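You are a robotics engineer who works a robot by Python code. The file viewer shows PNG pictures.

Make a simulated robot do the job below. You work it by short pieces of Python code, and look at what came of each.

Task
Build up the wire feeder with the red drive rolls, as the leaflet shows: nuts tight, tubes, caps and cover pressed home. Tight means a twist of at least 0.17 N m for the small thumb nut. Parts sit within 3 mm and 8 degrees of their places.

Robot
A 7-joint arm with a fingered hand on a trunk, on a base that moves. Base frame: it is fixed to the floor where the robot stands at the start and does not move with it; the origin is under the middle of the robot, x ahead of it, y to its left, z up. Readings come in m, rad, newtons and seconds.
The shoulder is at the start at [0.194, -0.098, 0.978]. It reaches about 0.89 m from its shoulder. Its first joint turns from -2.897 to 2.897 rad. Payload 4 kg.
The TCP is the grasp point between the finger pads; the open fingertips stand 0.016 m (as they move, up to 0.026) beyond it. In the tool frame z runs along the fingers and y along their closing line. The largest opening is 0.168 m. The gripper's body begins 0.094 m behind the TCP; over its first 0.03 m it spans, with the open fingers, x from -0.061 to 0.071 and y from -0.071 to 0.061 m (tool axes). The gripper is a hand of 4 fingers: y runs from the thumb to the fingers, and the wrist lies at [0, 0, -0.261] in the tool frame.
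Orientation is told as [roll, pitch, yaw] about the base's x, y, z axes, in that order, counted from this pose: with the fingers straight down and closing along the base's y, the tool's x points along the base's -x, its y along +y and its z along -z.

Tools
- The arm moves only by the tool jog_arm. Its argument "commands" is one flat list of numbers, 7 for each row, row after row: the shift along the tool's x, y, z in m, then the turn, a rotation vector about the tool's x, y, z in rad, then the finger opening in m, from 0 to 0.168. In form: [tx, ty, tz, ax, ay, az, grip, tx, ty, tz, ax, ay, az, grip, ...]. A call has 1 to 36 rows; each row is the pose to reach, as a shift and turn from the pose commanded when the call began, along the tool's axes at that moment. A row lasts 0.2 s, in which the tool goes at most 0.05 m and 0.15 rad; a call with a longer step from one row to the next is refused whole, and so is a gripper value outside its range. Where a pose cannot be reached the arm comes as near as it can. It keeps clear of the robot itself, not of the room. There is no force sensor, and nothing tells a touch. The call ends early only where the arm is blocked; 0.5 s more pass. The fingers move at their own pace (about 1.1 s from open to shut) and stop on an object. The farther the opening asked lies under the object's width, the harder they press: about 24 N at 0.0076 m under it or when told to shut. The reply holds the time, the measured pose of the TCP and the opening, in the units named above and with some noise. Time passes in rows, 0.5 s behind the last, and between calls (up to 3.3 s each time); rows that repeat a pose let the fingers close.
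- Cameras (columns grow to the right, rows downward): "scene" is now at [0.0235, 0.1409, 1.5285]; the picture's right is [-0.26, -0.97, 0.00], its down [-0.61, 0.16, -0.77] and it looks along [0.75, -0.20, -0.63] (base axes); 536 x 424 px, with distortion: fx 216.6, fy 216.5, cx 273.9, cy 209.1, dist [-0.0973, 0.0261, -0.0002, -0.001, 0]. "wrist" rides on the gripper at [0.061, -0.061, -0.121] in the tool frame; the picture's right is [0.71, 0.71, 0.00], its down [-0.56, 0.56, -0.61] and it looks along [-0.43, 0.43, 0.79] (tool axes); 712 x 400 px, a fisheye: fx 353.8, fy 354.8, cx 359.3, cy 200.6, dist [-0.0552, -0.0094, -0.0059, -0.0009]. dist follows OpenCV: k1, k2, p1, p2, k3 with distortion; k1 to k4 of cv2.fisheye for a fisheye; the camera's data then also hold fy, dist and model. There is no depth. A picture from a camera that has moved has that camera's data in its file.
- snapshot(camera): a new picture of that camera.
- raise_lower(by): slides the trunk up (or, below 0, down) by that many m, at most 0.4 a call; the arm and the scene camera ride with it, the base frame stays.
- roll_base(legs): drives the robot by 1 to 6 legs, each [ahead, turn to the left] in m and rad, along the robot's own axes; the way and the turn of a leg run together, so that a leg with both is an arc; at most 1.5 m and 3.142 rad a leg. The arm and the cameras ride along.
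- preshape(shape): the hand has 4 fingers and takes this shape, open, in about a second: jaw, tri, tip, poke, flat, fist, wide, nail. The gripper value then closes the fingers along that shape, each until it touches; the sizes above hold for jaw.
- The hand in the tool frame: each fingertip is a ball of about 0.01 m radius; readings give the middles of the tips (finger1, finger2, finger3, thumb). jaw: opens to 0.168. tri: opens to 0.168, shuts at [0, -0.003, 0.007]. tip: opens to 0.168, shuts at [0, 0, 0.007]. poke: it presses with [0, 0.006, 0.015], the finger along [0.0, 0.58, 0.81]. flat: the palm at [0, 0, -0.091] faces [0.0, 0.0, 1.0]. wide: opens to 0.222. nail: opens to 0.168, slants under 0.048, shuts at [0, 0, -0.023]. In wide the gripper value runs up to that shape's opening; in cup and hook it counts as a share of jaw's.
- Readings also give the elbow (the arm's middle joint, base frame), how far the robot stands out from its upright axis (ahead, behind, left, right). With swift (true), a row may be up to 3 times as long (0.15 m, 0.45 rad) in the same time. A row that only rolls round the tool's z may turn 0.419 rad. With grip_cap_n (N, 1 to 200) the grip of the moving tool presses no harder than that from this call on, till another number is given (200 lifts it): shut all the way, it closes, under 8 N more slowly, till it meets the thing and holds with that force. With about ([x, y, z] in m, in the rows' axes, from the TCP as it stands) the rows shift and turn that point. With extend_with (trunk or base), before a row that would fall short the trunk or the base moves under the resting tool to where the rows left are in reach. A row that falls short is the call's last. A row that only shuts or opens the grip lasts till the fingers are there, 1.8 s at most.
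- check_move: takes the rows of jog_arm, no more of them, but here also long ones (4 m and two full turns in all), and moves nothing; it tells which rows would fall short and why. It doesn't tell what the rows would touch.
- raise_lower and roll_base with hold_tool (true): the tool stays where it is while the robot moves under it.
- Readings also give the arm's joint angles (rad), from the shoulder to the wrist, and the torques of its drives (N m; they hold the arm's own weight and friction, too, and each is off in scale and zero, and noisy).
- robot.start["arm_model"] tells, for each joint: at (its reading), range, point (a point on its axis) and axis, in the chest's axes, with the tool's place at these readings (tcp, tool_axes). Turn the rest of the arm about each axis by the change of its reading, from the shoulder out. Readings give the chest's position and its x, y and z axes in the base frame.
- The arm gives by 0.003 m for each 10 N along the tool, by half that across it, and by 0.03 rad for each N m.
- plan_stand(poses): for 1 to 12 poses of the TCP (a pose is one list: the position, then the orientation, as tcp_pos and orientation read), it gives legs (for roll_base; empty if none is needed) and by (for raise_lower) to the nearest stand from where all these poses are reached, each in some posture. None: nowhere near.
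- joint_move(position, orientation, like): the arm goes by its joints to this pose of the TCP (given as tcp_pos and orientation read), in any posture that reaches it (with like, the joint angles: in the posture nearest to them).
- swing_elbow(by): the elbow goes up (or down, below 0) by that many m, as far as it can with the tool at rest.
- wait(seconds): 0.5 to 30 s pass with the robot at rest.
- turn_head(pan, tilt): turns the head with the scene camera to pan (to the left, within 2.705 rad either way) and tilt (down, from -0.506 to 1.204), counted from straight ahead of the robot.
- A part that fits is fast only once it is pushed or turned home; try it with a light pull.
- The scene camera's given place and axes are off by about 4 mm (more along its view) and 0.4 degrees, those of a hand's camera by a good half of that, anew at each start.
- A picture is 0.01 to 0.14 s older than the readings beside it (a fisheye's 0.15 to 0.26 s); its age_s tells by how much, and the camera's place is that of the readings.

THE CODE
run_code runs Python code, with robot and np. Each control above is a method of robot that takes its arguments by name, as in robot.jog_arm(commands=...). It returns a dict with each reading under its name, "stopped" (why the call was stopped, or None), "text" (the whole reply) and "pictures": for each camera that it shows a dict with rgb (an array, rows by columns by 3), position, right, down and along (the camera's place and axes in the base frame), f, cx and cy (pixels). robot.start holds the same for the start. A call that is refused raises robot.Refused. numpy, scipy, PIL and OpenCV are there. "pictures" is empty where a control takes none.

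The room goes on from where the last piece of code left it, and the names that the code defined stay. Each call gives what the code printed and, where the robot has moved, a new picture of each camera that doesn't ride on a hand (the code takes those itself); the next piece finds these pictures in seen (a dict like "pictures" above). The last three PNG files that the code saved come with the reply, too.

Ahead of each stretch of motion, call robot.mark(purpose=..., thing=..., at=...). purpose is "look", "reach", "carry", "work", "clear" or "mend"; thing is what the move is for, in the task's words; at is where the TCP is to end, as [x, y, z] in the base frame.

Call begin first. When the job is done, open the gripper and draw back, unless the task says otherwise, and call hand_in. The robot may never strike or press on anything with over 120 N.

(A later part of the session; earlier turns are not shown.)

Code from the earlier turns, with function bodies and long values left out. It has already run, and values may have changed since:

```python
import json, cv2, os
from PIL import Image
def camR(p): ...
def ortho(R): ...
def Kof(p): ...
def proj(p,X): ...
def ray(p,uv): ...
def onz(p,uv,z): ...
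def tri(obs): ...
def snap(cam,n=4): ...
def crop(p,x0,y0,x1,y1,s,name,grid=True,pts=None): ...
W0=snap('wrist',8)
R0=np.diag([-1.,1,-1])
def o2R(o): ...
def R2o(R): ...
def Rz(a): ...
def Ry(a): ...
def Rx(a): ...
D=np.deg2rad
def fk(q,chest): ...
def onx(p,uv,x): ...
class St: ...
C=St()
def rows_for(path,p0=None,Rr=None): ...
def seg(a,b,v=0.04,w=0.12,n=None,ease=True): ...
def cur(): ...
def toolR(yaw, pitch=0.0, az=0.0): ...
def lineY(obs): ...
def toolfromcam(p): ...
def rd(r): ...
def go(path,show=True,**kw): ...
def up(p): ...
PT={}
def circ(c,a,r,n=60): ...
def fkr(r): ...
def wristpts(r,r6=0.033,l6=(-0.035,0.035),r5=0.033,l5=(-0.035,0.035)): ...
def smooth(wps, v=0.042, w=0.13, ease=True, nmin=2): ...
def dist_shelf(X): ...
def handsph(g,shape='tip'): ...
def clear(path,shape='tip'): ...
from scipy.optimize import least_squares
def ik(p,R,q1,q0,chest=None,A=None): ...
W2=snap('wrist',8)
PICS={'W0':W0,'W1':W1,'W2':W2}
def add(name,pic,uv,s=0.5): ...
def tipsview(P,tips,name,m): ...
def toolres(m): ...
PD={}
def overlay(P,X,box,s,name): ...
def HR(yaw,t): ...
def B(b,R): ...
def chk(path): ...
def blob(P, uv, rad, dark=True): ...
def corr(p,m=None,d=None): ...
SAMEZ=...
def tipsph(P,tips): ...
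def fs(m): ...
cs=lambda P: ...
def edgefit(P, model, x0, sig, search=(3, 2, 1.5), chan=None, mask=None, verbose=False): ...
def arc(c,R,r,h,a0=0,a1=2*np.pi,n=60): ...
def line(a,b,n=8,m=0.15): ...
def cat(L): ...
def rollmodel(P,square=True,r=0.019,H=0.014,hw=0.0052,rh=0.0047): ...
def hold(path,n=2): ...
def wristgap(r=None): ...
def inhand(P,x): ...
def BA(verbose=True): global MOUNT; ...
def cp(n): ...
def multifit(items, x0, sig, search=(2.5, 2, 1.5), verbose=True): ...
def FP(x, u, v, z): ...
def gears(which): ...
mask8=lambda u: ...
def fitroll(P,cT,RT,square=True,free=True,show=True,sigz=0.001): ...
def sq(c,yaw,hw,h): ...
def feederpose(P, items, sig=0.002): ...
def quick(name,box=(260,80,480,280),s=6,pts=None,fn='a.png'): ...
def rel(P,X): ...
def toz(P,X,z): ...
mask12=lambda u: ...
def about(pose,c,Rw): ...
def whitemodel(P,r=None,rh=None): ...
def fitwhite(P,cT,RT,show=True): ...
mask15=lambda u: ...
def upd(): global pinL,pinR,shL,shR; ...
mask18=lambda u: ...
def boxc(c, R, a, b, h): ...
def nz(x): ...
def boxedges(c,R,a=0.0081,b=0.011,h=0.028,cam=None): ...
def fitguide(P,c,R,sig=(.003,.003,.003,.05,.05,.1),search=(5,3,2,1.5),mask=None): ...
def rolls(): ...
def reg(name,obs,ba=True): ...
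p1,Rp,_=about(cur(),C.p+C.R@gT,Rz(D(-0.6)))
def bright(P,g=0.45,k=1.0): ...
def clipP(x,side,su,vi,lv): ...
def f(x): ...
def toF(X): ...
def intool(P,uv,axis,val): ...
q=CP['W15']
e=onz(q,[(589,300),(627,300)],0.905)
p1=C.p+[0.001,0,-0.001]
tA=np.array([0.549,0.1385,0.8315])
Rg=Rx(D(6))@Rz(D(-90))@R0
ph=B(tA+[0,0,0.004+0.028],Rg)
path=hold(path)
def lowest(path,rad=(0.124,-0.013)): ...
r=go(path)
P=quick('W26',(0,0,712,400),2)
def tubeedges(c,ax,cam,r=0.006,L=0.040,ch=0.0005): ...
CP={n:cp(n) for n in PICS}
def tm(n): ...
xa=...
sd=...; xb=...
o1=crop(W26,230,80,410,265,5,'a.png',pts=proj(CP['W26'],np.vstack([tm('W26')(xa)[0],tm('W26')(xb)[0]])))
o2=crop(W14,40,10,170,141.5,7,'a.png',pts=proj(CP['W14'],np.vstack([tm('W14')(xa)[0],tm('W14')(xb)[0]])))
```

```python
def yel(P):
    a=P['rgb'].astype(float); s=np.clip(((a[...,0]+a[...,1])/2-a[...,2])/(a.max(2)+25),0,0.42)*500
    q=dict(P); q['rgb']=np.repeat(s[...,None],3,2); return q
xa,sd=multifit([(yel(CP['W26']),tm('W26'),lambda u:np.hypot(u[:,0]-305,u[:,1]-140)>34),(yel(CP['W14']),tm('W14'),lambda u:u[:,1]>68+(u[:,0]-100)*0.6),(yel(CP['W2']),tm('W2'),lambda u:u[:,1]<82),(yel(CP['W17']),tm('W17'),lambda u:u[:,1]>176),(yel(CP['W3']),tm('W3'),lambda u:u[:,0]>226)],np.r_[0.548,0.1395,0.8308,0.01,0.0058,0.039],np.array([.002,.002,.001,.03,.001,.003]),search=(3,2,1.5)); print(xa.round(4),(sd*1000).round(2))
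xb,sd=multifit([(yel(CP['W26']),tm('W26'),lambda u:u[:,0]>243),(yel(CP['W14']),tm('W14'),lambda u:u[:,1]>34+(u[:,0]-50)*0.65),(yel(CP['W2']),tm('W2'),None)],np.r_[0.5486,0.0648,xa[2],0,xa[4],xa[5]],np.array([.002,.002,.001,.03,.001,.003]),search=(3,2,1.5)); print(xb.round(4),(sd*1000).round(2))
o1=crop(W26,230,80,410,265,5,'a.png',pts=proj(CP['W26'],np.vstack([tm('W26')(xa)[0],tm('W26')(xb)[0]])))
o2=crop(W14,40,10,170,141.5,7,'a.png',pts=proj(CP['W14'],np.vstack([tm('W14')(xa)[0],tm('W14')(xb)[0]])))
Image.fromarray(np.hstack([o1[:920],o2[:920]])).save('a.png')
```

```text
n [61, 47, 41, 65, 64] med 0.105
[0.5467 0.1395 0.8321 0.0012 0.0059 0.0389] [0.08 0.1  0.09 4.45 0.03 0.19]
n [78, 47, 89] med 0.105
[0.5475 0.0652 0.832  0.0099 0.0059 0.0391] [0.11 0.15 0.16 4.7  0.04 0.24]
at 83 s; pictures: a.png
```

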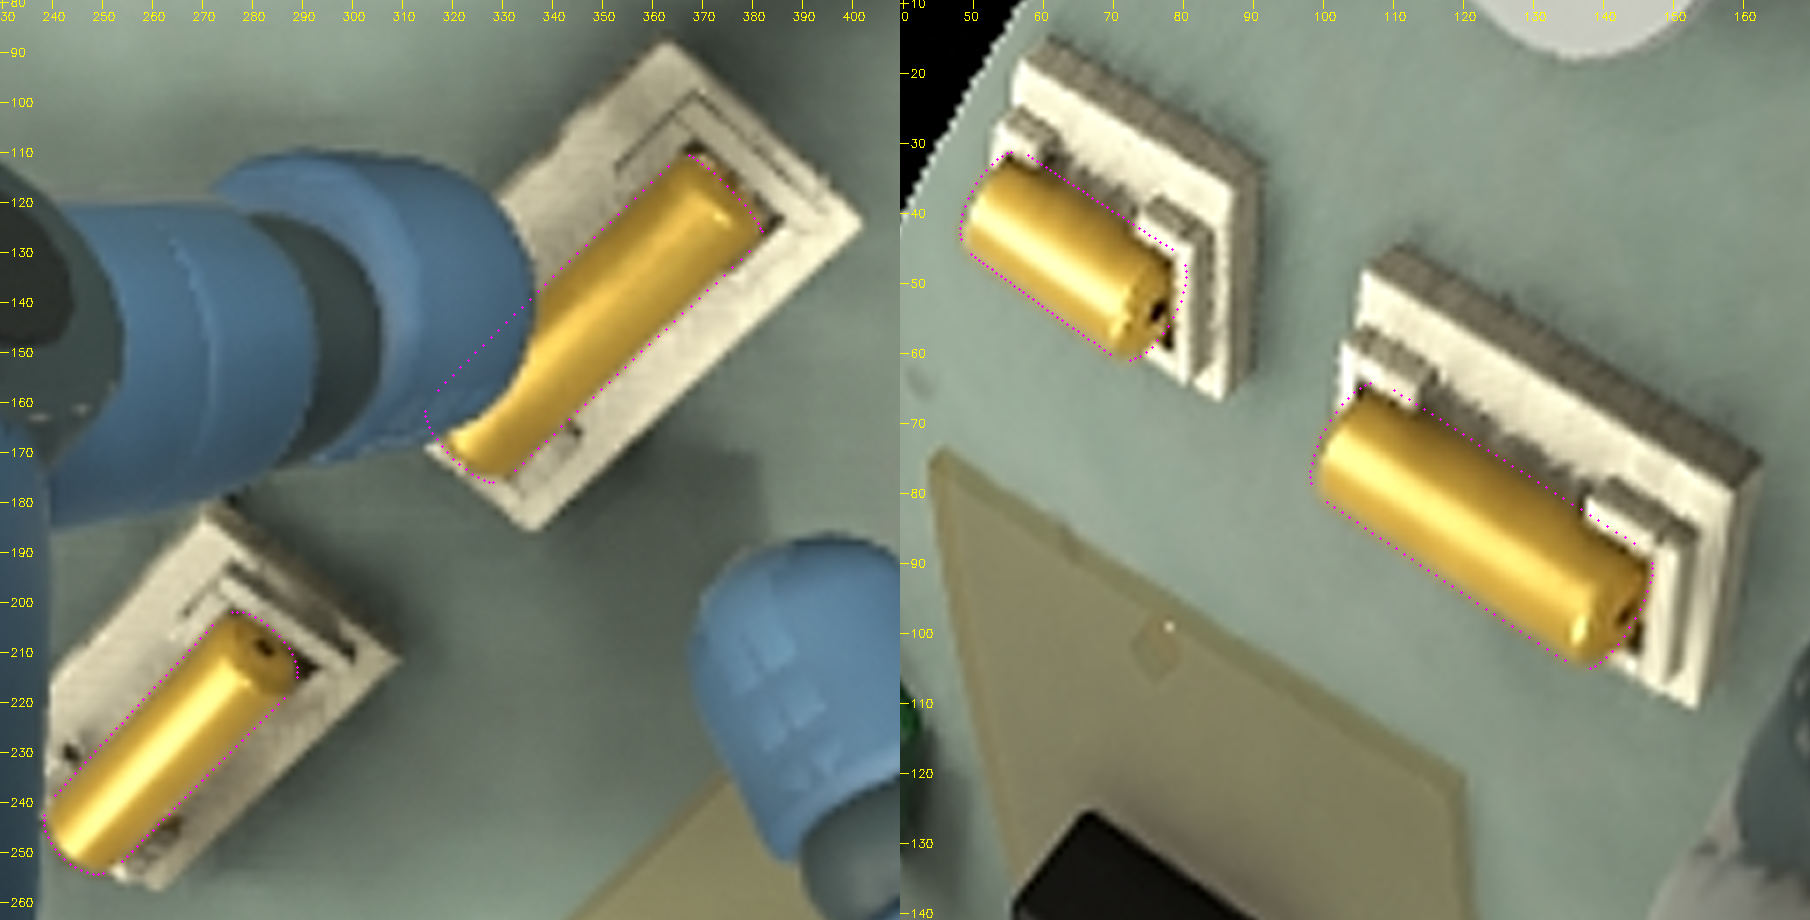

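```python
tA=np.array([0.547,0.1395,0.8318]); tB=np.array([0.5477,0.065,0.8318])
TL,TR=0.0389,0.0059
def fittube(P,c,ax,sig=(.002,.002,.002,.08,.08),search=(4,2.5,1.5),mask=None):
    q=cp(P) if isinstance(P,str) else dict(corr(P),done=True)
    ax=ax/np.linalg.norm(ax)
    m=lambda x: tubeedges(x[:3],ax+np.array([x[3],0,x[4]]),q['position'],TR,TL)
    x,sd=multifit([(yel(q),m,mask)],np.r_[c,0,0],np.array(sig),search=search)
    a=ax+np.array([x[3],0,x[4]]); a/=np.linalg.norm(a)
    print('tube',x[:3].round(4),'yaw',np.rad2deg(-a[0]/a[1]).round(2),'pitch',np.rad2deg(a[2]/a[1]).round(2),'sd',(sd[:3]*1000).round(2),np.rad2deg(sd[3:]).round(2))
    return x[:3],a,m(x)[0],q
Rg=Rx(D(6))@Rz(D(-89.7))@R0
pg=B(np.r_[tA[:2],0.8352],Rg)+[-0.0003,0.0003,0]
path=hold(smooth([cur(),(pg+[0,0,0.008],Rg,0.024),(pg,Rg,0.024)],v=0.012),2); chk(path)
r=go(path); print(r['fingertips'])
P=quick('W27',fn=None); pp,RR=toolfromcam(P); print(pp-C.p)
mth=lambda u:np.hypot(u[:,0]-310,u[:,1]-145)>36
c,a,X,q=fittube(P,tA,np.array([0,1.,0]),sig=(.002,.002,.0007,.03,.005),mask=mth)
print('ball - tube',pp+0.007*RR[:,2]-c)
o=crop(P,280,90,440,250,7,'b.png',pts=proj(q,np.vstack([X,tipsph(P,[r['fingertips'][1],r['fingertips'][3]]),[PT[k] for k in('Afl','Abl','Abr','Afr','Bbl')]])))
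```

```text
t 84.4 tcp [0.5461 0.1401 0.8414] err mm [-0.6  1.  -0.8] rot err deg [ 0.02  0.2  -0.18] w 0.0222 
 q [1.646, -1.855, 0.529, 1.817, -0.141, 0.764, 0.354] tau [0.02, 0.24, -13.41, -5.35, -0.13, 0.0, 0.06] trunk [-0.551, 0.039]
[[0.1245, 0.0, -0.0132], [0.0007, 0.0203, 0.0069], [-0.1241, -0.0002, -0.0128], [0.0, -0.0215, 0.0065]]
[ 0.00022014  0.00166475 -0.00107647]
n [88] med 0.175
tube [0.5477 0.1414 0.831 ] yaw 0.25 pitch 0.01 sd [0.23 0.22 0.51] [0.29 0.28]
ball - tube [-8.19724744e-04  3.22358778e-05  3.10426562e-03]
at 84 s; pictures: scene, b.png
```

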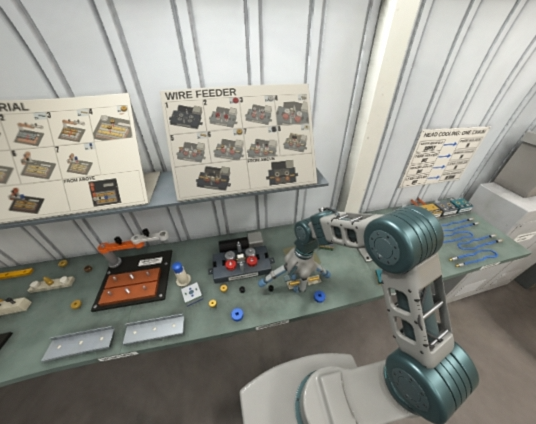

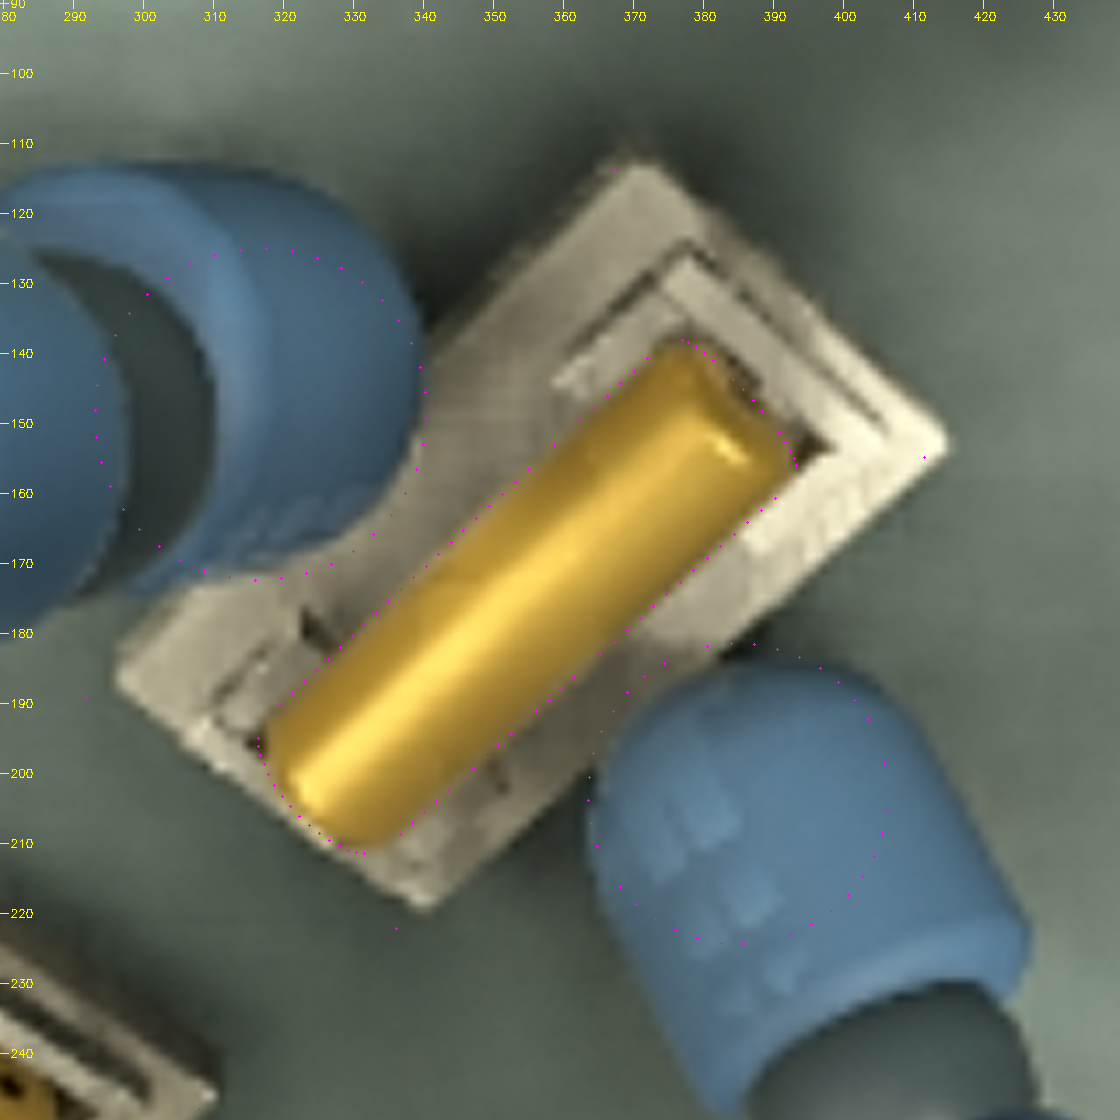

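```python
tT,aT=RR.T@(c-pp),RR.T@a
pg=C.p+[0.0006,0,0]
robot.mark(purpose='carry',thing='tube',at=[0.669,0.238,0.879])
path=[(pg,Rg,0.024),(pg,Rg,0.003),(pg,Rg,0.003),(pg+[0,0,0.006],Rg,0.003),(pg+[0,0,0.018],Rg,0.003),(pg+[0,0,0.034],Rg,0.003)]
r=go(hold(path,1),grip_cap_n=12); print(r['fingertips'])
P=quick('W28',fn=None); pp,RR=toolfromcam(P)
mth=lambda u:(np.hypot(u[:,0]-325,u[:,1]-157)>33)&(np.hypot(u[:,0]-381,u[:,1]-203)>29)
c,a,X,q=fittube(P,pp+RR@tT-[0.0006,0,0],RR@aT,mask=mth)
print('ball - tube',pp+0.007*RR[:,2]-c)
o=crop(P,280,90,440,250,7,'b.png',pts=proj(q,X))
```

```text
t 87.1 tcp [0.5464 0.1394 0.8757] err mm [-0.9  0.3 -0.5] rot err deg [ 0.02  0.09 -0.13] w 0.0 
 q [1.632, -1.838, 0.449, 1.808, -0.155, 0.853, 0.368] tau [-0.12, 0.27, -12.54, -5.81, -0.15, 0.03, 0.07] trunk [-0.551, 0.039]
[[0.1232, -0.0001, -0.0116], [0.0005, 0.0087, 0.0072], [-0.1226, 0.0009, -0.012], [-0.001, -0.0067, 0.0066]]
n [10] med 0.049
tube [0.5465 0.1392 0.8633] yaw -0.41 pitch -0.17 sd [0.85 2.   1.88] [1.97 4.21]
ball - tube [-1.55822411e-04  3.44707560e-05  3.56638830e-03]
at 87 s; pictures: scene, b.png
```

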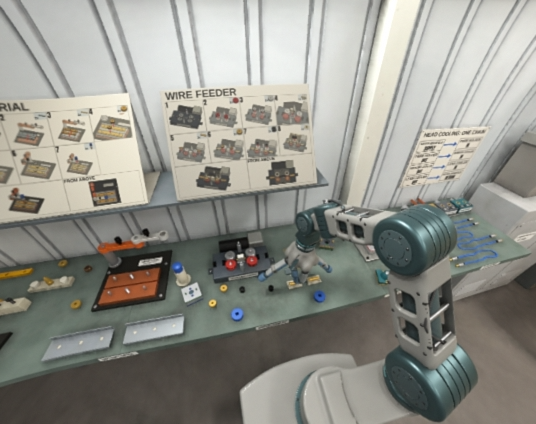

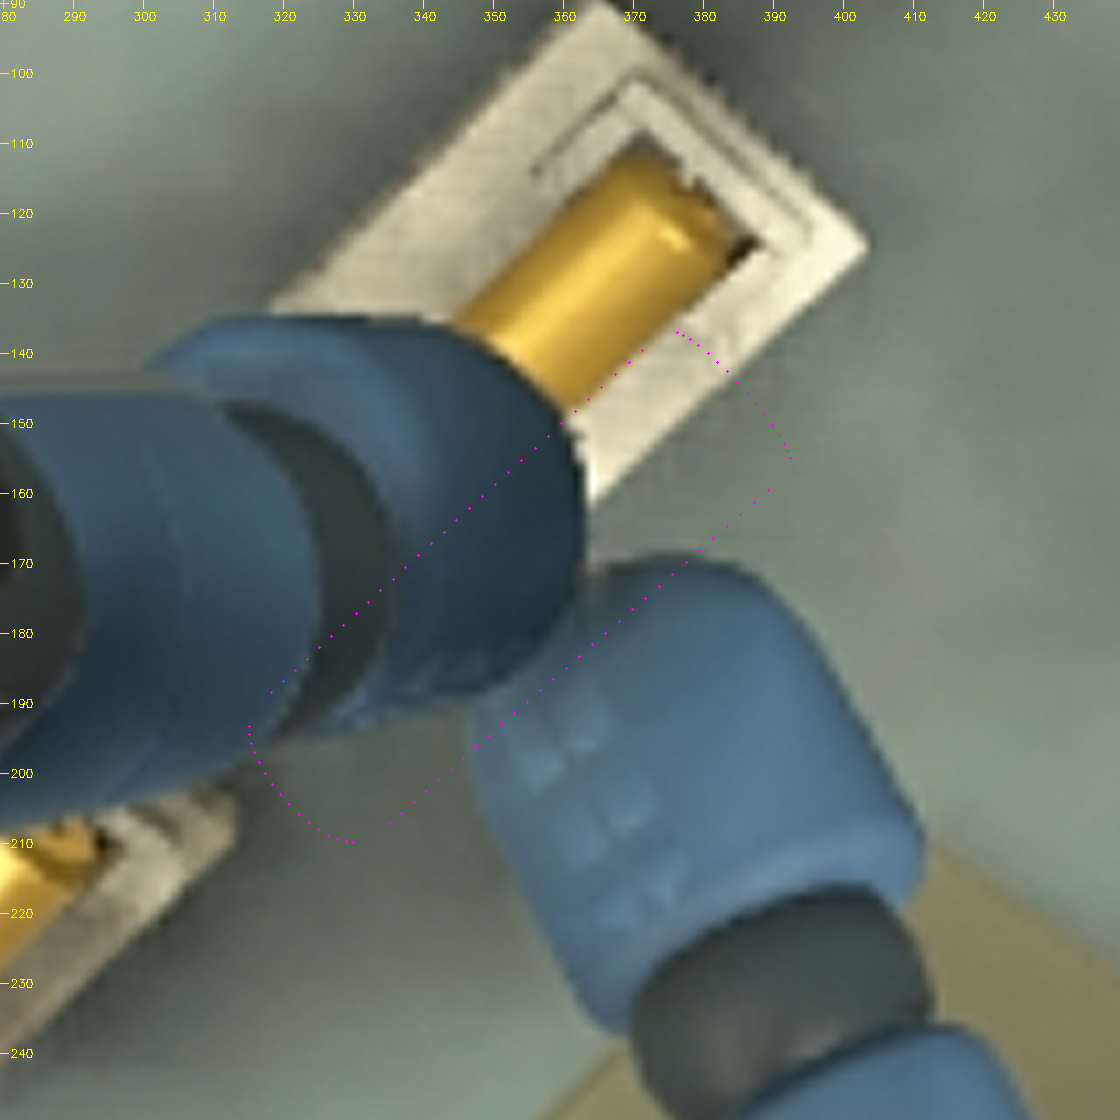

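```python
crop(W27,0,0,712,400,2,'a.png')
def pnp(P,obs,sp=0.002,sr=0.002):
    X=np.array([PT[k] if isinstance(k,str) else k for k,_,_ in obs]); U=np.array([u for _,u,_ in obs],float); S=np.array([s for _,_,s in obs])
    f=lambda d: np.r_[((proj(corr(P,None,d),X)-U)/S[:,None]).ravel(),d[:3]/sp,d[3:]/sr]
    s=least_squares(f,np.zeros(6),x_scale=0.001); sd=np.sqrt(np.diag(np.linalg.inv(s.jac.T@s.jac)))
    print('pose fix mm/mrad',(s.x*1000).round(2),'sd',(sd[:3]*1000).round(2),'max res',np.abs(s.fun[:-6]).max().round(1))
    q=corr(P,None,s.x); q['done']=True; q['d']=s.x; return q
o=[crop(W27,590,130,712,290,5,'b.png'),crop(W27,220,190,342,350,5,'b.png')]
Image.fromarray(np.hstack(o)).save('b.png')
```

```text
at 87 s; pictures: a.png, b.png
```

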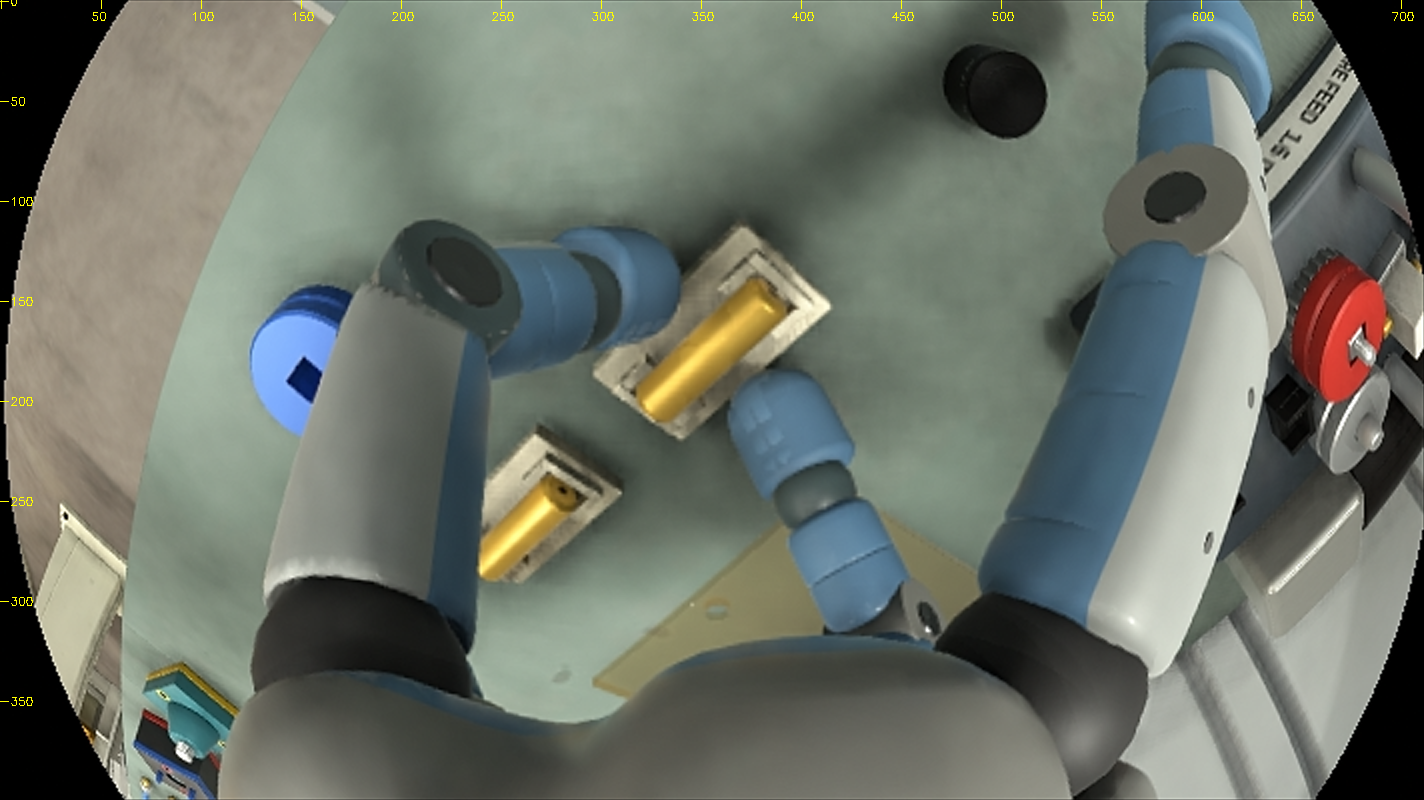

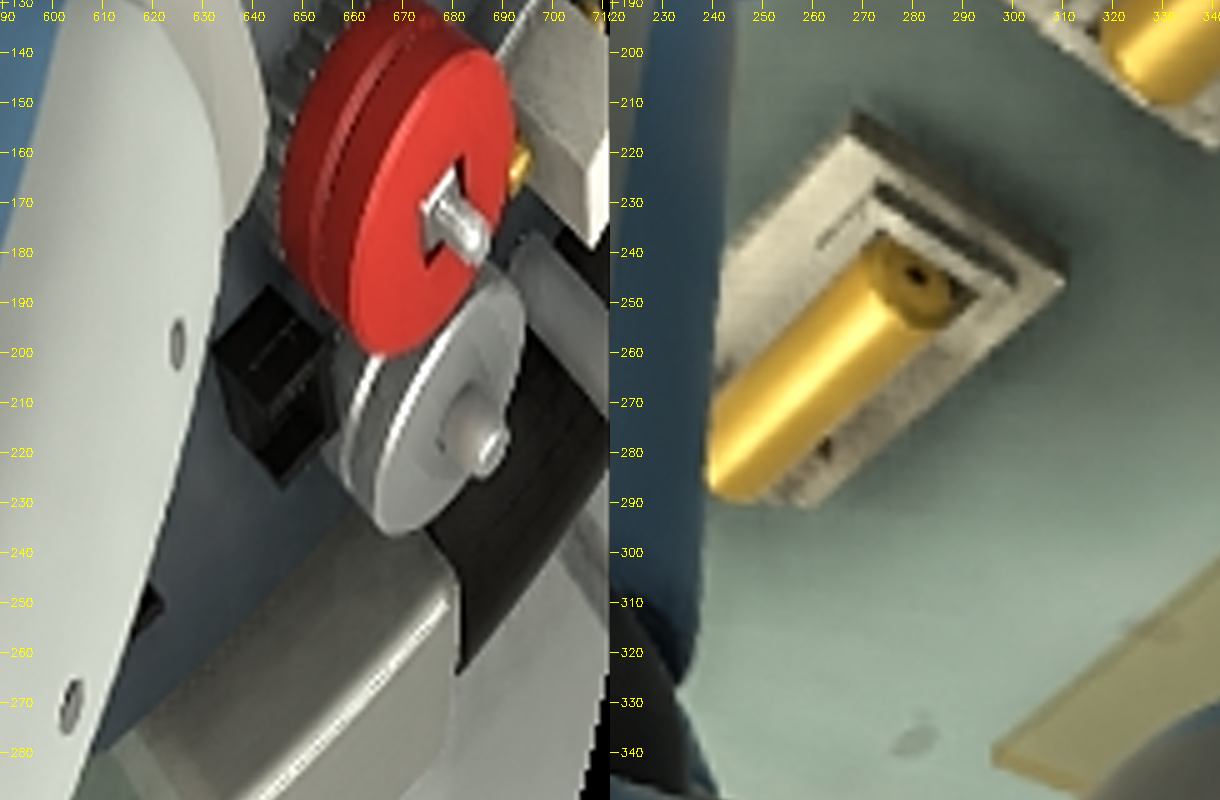

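```python
q=pnp(W27,[('Afl',(370.7,111.7),.5),('Abl',(415.5,152.7),.5),('Abr',(339.7,220.3),.5),('Afr',(295.3,186.7),.5),('Bbl',(310.7,246),.5),('Bfl',(268.3,216.3),.5),('Bbr',(259,291.5),.7),('shaftR',(684.5,179),.8),('pinR',(688,220),.8)])
pp,RR=toolfromcam(W27); print('ball',pp+q['d'][:3]+0.007*RR[:,2])
def vheight(q,top,bot,z):
    X=onz(q,[bot],z)[0]; d=ray(q,top)[0]; o=q['position']; t=((X-o)[:2]@d[:2])/(d[:2]@d[:2]); return (o+t*d)[2]
print('tray top if bench .8197',vheight(q,(268.3,216.3),(269.5,211.3),0.8197),'wall top if tray .8252',vheight(q,(272.3,228.5),(273.3,225),0.8252),vheight(q,(299.7,247),(301,244.3),0.8252))
print('bore',onz(q,[(280.8,244.3)],0.8318),onz(q,[(280.8,244.3)],0.8308))
crop(W28,300,120,440,260,9,'a.png',pts=proj(corr(W28),tipsph(W28,[[0.0005,0.0087,0.0072],[-0.001,-0.0067,0.0066]])))
```

```text
pose fix mm/mrad [-0.91 -1.67  0.91 -0.15  0.1   0.04] sd [0.16 0.17 0.32] max res 2.1
ball [0.54599158 0.13980299 0.83503553]
tray top if bench .8197 0.824174094663351 wall top if tray .8252 0.828211473385031 0.8275130575419529
bore [[0.54733503 0.08535521 0.8318    ]] [[0.54778099 0.08460365 0.8308    ]]
at 87 s; pictures: a.png
```

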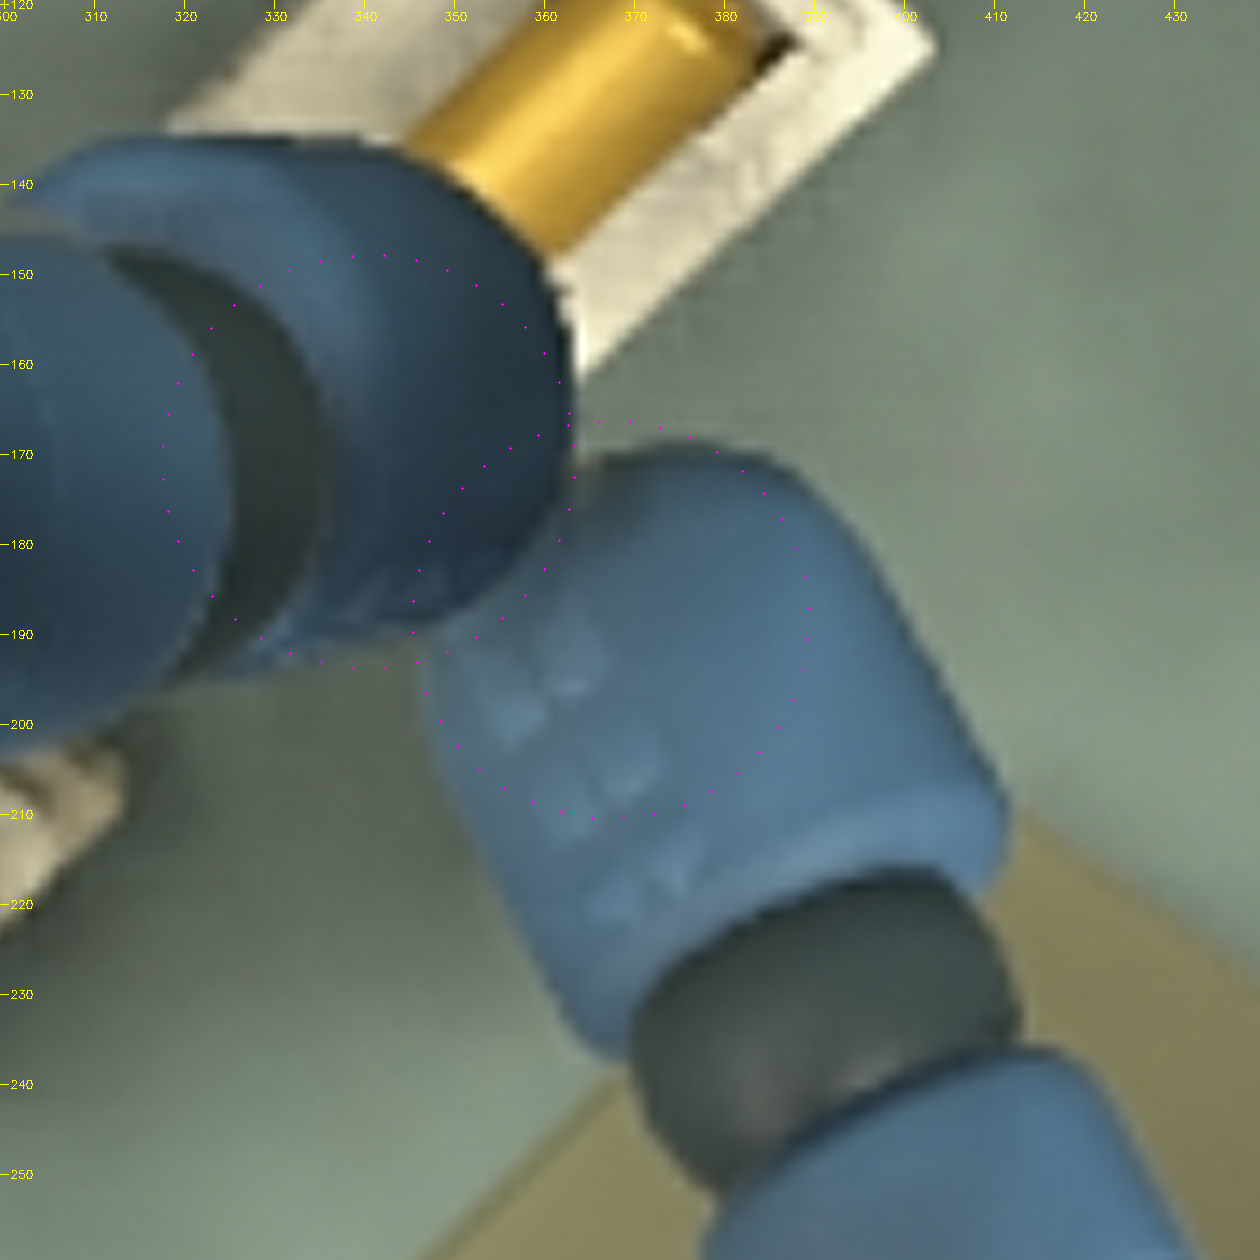

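```python
pg2=pg+[0.0002,0,-0.0028]
robot.mark(purpose='mend',thing='tube',at=list(pg2))
p0=C.p.copy()
path=[(p0-[0,0,0.004],Rg,0.02),(pg2+[0,0,0.02],Rg,0.02),(pg2+[0,0,0.010],Rg,0.02),(pg2+[0,0,0.004],Rg,0.02),(pg2+[0,0,0.001],Rg,0.02),(pg2,Rg,0.02),(pg2,Rg,0.02)]
r=go(path); print(r['fingertips'])
P=quick('W29',fn=None); print(toolfromcam(P)[0]-C.p)
r=go([(pg2,Rg,0.003)],grip_cap_n=5); print(r['fingertips'])
P=quick('W30',fn=None); print(toolfromcam(P)[0]-C.p)
Image.fromarray(np.hstack([crop(W29,280,100,440,260,5,'a.png'),crop(W30,280,100,440,260,5,'a.png')])).save('a.png')
```

```text
t 88.9 tcp [0.547  0.1397 0.8405] err mm [-0.5  0.6  1.1] rot err deg [ 0.02  0.09 -0.19] w 0.0214 
 q [1.644, -1.852, 0.529, 1.817, -0.14, 0.764, 0.353] tau [0.53, 0.25, -12.59, -4.82, -0.14, 0.05, 0.07] trunk [-0.551, 0.039]
[[0.1243, -0.0002, -0.0131], [0.0004, 0.0193, 0.0058], [-0.1242, -0.0001, -0.0136], [-0.0003, -0.019, 0.0062]]
[-0.00087697 -0.00135613 -0.00095445]
t 89.8 tcp [0.546  0.1385 0.8422] err mm [-1.5 -0.6  2.8] rot err deg [ 0.02  0.09 -0.13] w 0.0079 
 q [1.644, -1.852, 0.524, 1.817, -0.143, 0.77, 0.353] tau [-0.16, 0.76, -10.99, -4.76, 0.09, -0.36, 0.1] trunk [-0.551, 0.039]
[[0.1243, -0.0002, -0.0131], [-0.0001, 0.0177, 0.0072], [-0.1242, -0.0001, -0.0136], [0.0, -0.0123, 0.0072]]
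[-0.00210936 -0.00037376  0.00143656]
at 90 s; pictures: scene, a.png
```

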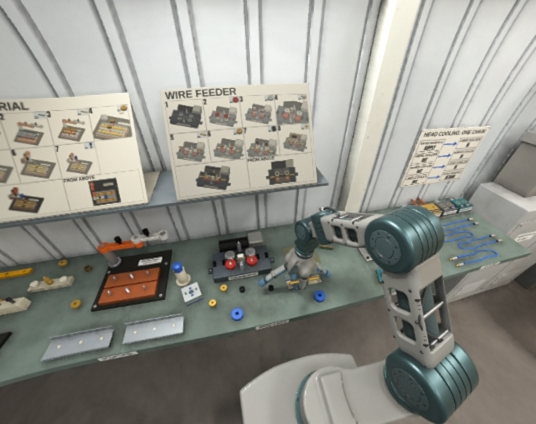

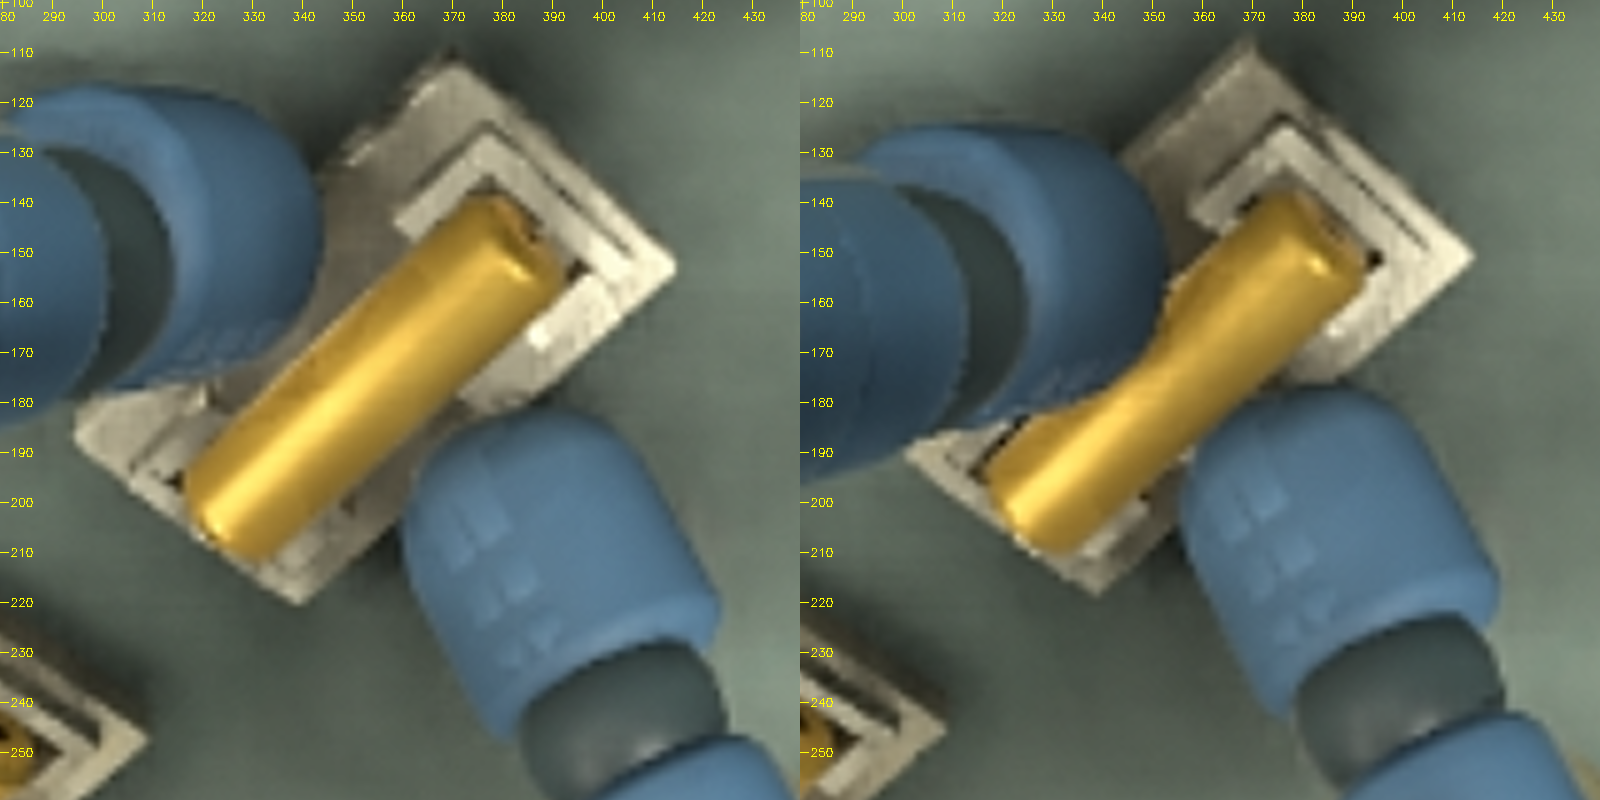

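```python
path=[(pg2+[0,0,dz],Rg,0.003) for dz in(0.002,0.005,0.009,0.014,0.019)]
r=go(hold(path,1)); print(r['fingertips'])
P=quick('W31',(280,80,440,260),6)
```

```text
t 91.5 tcp [0.5464 0.1396 0.858 ] err mm [-1.1  0.5 -0.4] rot err deg [ 0.02  0.09 -0.13] w 0.0 
 q [1.635, -1.845, 0.485, 1.813, -0.148, 0.812, 0.361] tau [0.28, 0.21, -12.77, -5.62, -0.18, 0.07, 0.07] trunk [-0.551, 0.039]
[[0.1236, 0.0, -0.0118], [-0.0002, 0.0082, 0.0064], [-0.1242, -0.0001, -0.0136], [0.0, -0.0081, 0.007]]
at 92 s; pictures: scene, a.png
```

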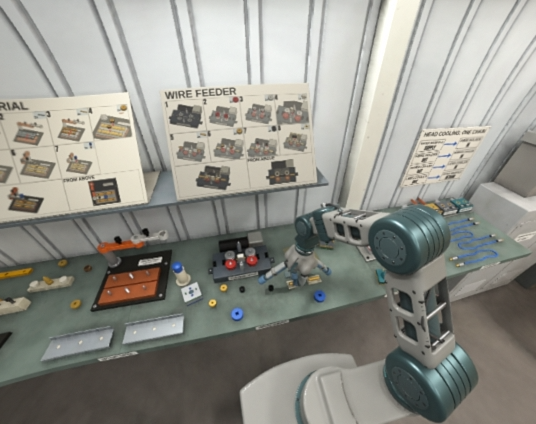

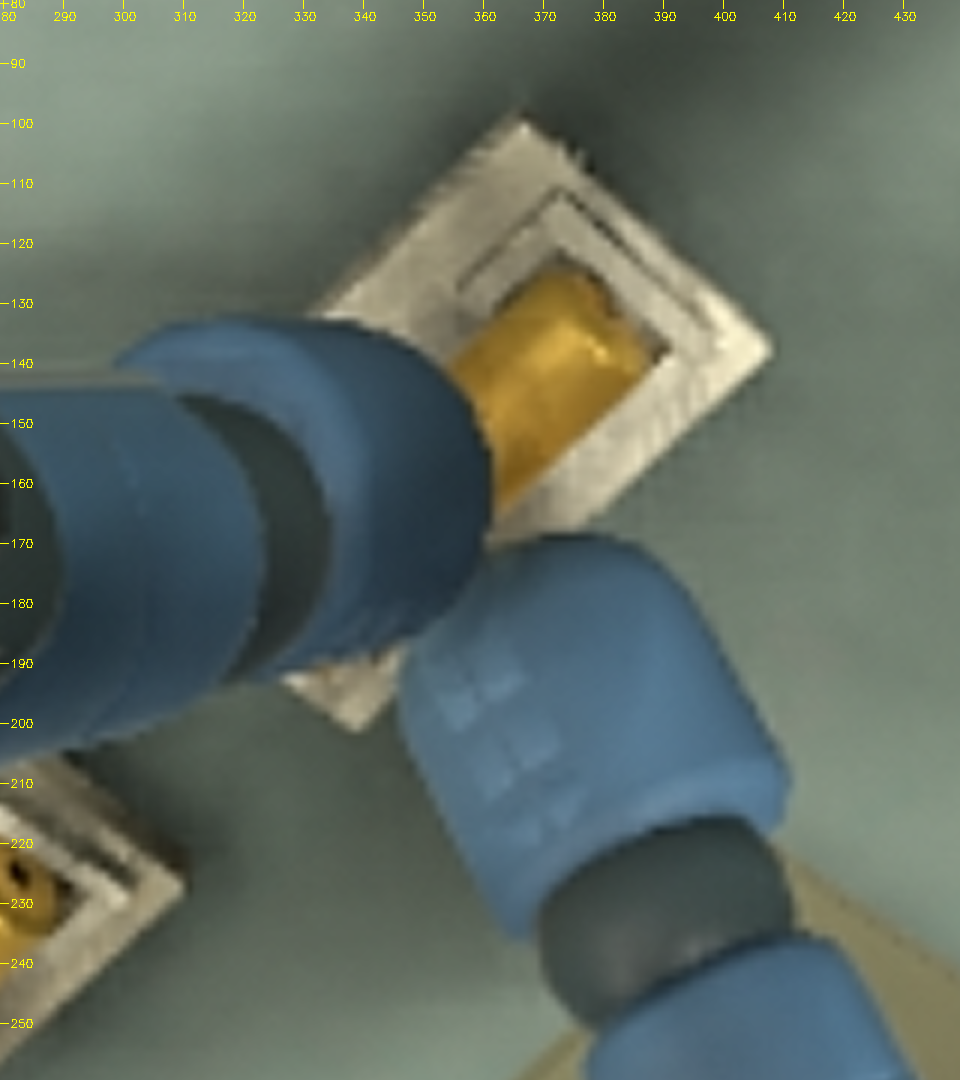

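```python
Rg=Rz(D(-89.7))@R0
p1=np.array([0.5473,0.1395,0.872])
robot.mark(purpose='mend',thing='tube',at=list(p1))
r=go(seg(cur(),(p1,Rg,0.003),n=2),show=False)
r=robot.preshape(shape='nail'); print(r['fingertips'],r['width']); C.g=0.168
r=go([(p1,Rg,0.022)]*2); print(r['fingertips'])
P=quick('W32',(0,0,712,400),2)
S8=snap('scene',3); crop(S8,250,230,350,310,10,'b.png')
```

```text
[[0.123, 0.0008, -0.012], [0.0004, 0.0862, 0.0108], [-0.1234, 0.0006, -0.0114], [-0.0007, -0.0902, 0.0079]] 0.1682
t 96.2 tcp [0.5469 0.1411 0.8728] err mm [-0.4  1.6  0.8] rot err deg [ 0.17 -0.06  0.09] w 0.0219 
 q [1.576, -1.885, 0.45, 1.805, -0.005, 0.887, 0.351] tau [0.28, 0.23, -13.01, -5.57, 0.06, 0.12, 0.06] trunk [-0.551, 0.039]
[[0.1241, -0.0002, -0.0133], [0.0004, 0.0213, -0.0242], [-0.1247, -0.0003, -0.0129], [0.0, -0.0203, -0.0226]]
at 96 s; pictures: scene, a.png, b.png
```

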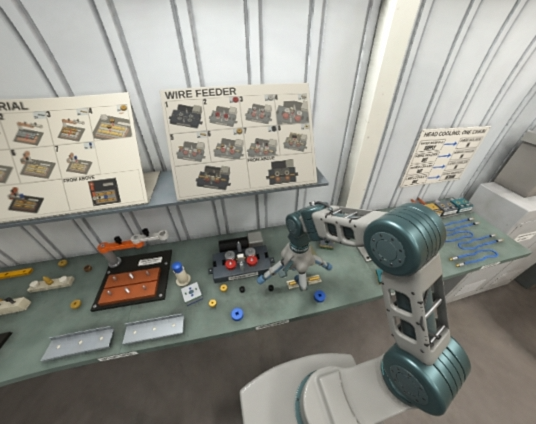

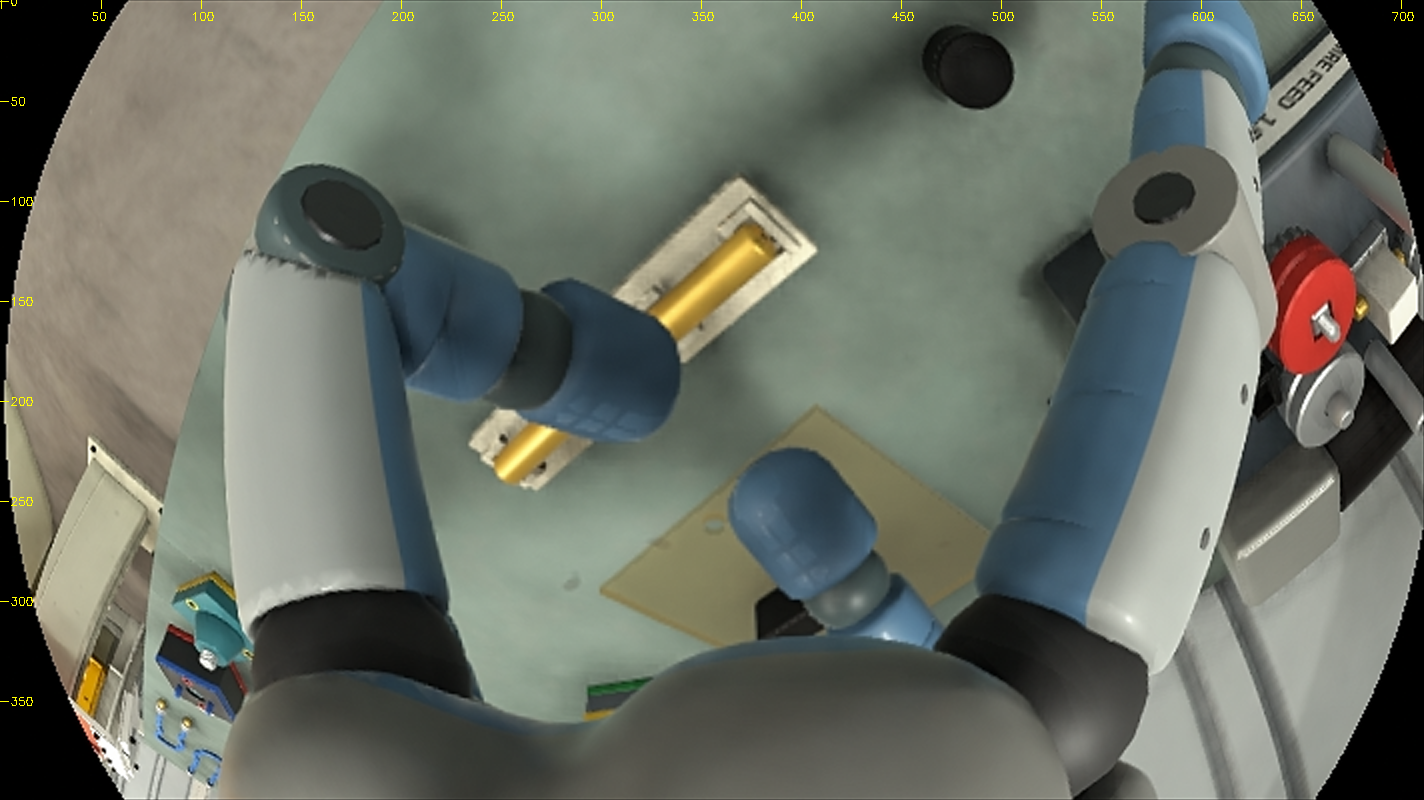

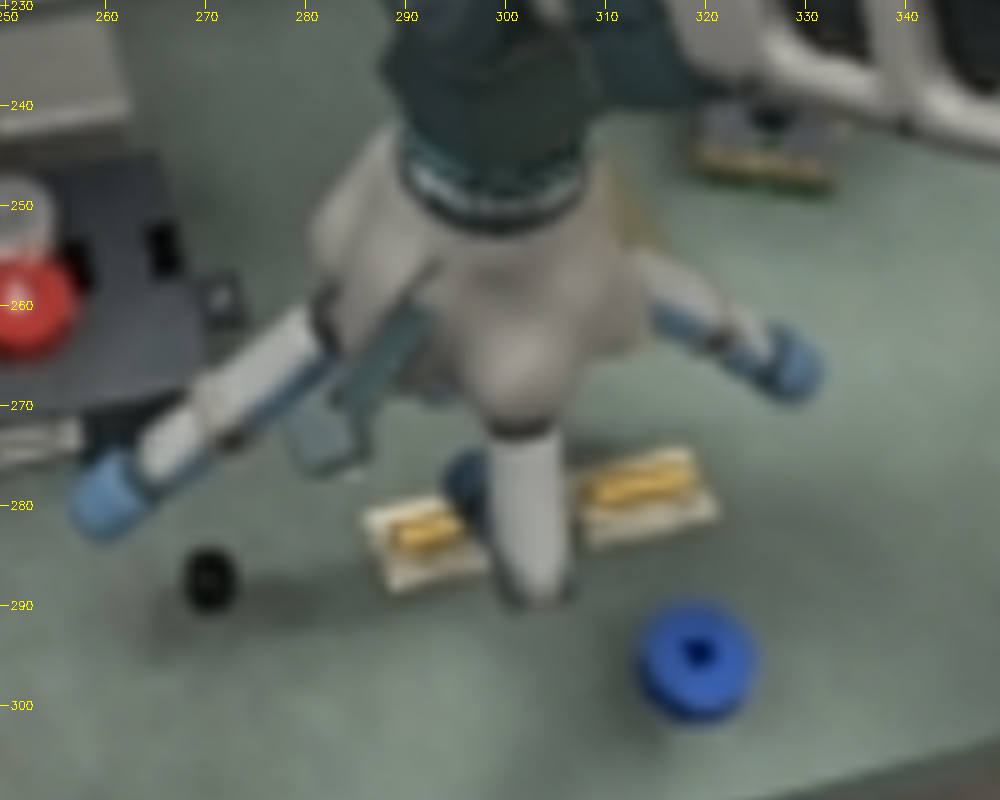

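```python
def bluemask(P):
    a=cv2.resize(P['rgb'],None,fx=4,fy=4,interpolation=cv2.INTER_CUBIC).astype(float)
    return ((a[...,2]-a[...,0])/(a.sum(2)+10)>0.055)
def tipring(mid,axis,d,r1,rho,r2,l,n=48):
    axis=axis/np.linalg.norm(axis); u=np.array([1.,0,0]) if abs(axis[0])<1e-3 else np.array([0,1.,0]); v=np.cross(axis,u)
    t=np.linspace(0,2*np.pi,n,endpoint=False); ring=np.outer(np.cos(t),u)+np.outer(np.sin(t),v); out=[]
    for a in np.linspace(0,np.pi/2,7): out.append(mid+axis*(d-rho+rho*np.cos(a))+ring*(r1-rho+rho*np.sin(a)))
    out.append(mid+axis*(d-l)+ring*r2); return np.vstack(out)
# joint disc centres of the thumb give the link direction
J={'W21':(W21,0.0273,0.0063,(215.5,126)),'W27':(W27,0.0209,0.0067,(232,135.5)),'W32':(W32,0.0208,-0.0234,(171,107)),'W20':(W20,0.031,0.007,(211.5,124)),'W2':(W2,0.0445,0.007,(183,111))}
data=[]
for n,(P,rad,zt,uv) in J.items():
    j=intool(P,uv,0,0.0125); sl=np.arctan2(-j[1]-rad,zt-j[2]); print(n,j,np.rad2deg(sl).round(1),np.hypot(-j[1]-rad,zt-j[2]).round(4))
    pp,RR=toolfromcam(P); q=corr(P); m=bluemask(P); ys,xs=np.nonzero(m); uvs=np.c_[(xs+.5)/4-.5,(ys+.5)/4-.5]
    for sg in(1,-1):
        mid=np.array([0,sg*rad,zt]); ax=np.array([0,-sg*np.sin(sl),np.cos(sl)])
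        c=proj(q,pp+RR@mid)[0]; e=proj(q,pp+RR@(mid+ax*0.005))[0]-c; e/=np.linalg.norm(e); a0=np.arctan2(e[1],e[0])
        near=uvs[(np.linalg.norm(uvs-c,axis=1)<36)&((uvs-c)@e>-10)]
        if n in('W27','W32'): near=near[np.linalg.norm(near-c,axis=1)<33]
        dirs=np.c_[np.cos(a0+D(np.arange(-60,61,15))),np.sin(a0+D(np.arange(-60,61,15)))]
        data.append((q,pp,RR,mid,ax,dirs,np.percentile(near@dirs.T,99.9,axis=0)))
def f(x):
    out=[]
    for q,pp,RR,mid,ax,dirs,sup in data:
        X=tipring(mid+x[3:6],ax,x[0],x[1],x[2],0.0122,0.02)[:-48]; out.append((proj(q,pp+X@RR.T)@dirs.T).max(0)-sup)
    return np.r_[np.concatenate(out),x[3:6]/0.002]
s=least_squares(f,[0.008,0.0105,0.005,0,0,0],x_scale=0.001,loss='soft_l1'); TIP=s.x; print((s.x*1000).round(2),np.abs(s.fun).mean())
for sl in(33,37,60):
    X=tipring(np.zeros(3),np.array([0,-np.sin(D(sl)),np.cos(D(sl))]),*TIP[:3],0.0122,0.02); i=X[:,1].argmin(); k=X[:,2].argmax()
    print(sl,'innermost',(X[i]*1000).round(1),'lowest',(X[k]*1000).round(1))
```

```text
W21 [ 0.0125 -0.0611 -0.0454] 33.2 0.0618
W27 [ 0.0125 -0.056  -0.0441] 34.6 0.0617
W32 [ 0.0125 -0.0735 -0.051 ] 62.4 0.0595
W20 [ 0.0125 -0.0623 -0.0458] 30.7 0.0614
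W2 [ 0.0125 -0.0704 -0.0491] 24.8 0.0618
[ 8.76 11.63 11.84  2.81 -2.55 -3.34] 1.0056701750805435
33 innermost [ -0.  -10.   -3.1] lowest [0.  0.9 9.1]
37 innermost [-0.  -9.7 -3.8] lowest [0.  0.2 9.2]
60 innermost [-0.  -9.1 -1.4] lowest [ 0.   2.6 10.1]
at 96 s; pictures: none, as the robot has not moved
```

```python
def f(x):
    out=[]
    for q,pp,RR,mid,ax,dirs,sup in data:
        X=tipring(mid+x[4:7],ax,x[0],x[1],x[2],x[3],0.018); out.append((proj(q,pp+X@RR.T)@dirs.T).max(0)-sup)
    return np.r_[np.concatenate(out),x[4:7]/0.0003,(x[3]-0.0122)/0.0005]
s=least_squares(f,[0.008,0.0105,0.005,0.0122,0,0,0],bounds=([0,0,0,0,-1,-1,-1],[0.02,0.0125,0.0105,0.02,1,1,1]),x_scale=0.001,loss='soft_l1'); TIP=s.x; print((s.x*1000).round(2),np.abs(s.fun).mean())
for sl in(33,37,60):
    X=tipring(np.zeros(3),np.array([0,-np.sin(D(sl)),np.cos(D(sl))]),*TIP[:4],0.018); i=X[:,1].argmin(); k=X[:,2].argmax()
    print(sl,'innermost',(X[i]*1000).round(1),'lowest',(X[k]*1000).round(1))
from scipy.spatial import ConvexHull
outs=[]
for idx,(n,box) in zip((2,3,4,5),(('W27',(350,170,440,260)),('W27',(265,100,355,190)),('W32',(355,215,445,305)),('W32',(255,135,345,225)))):
    q,pp,RR,mid,ax,dirs,sup=data[idx]; U=proj(q,pp+tipring(mid+TIP[4:7],ax,*TIP[:4],0.018)@RR.T); outs.append(crop(J[n][0],*box,7,'a.png',pts=U[ConvexHull(U).vertices]))
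Image.fromarray(np.vstack([np.hstack(outs[:2]),np.hstack(outs[2:])])).save('a.png')
```

```text
[ 7.46 11.48 10.49 13.23  1.59 -1.42 -0.15] 1.1933851931966637
33 innermost [-0.  -9.7 -3.6] lowest [0.  1.9 8.5]
37 innermost [-0.  -9.4 -4.3] lowest [0.  1.3 8.6]
60 innermost [-0.  -8.4 -2.4] lowest [0.  3.1 9.8]
at 96 s; pictures: a.png
```

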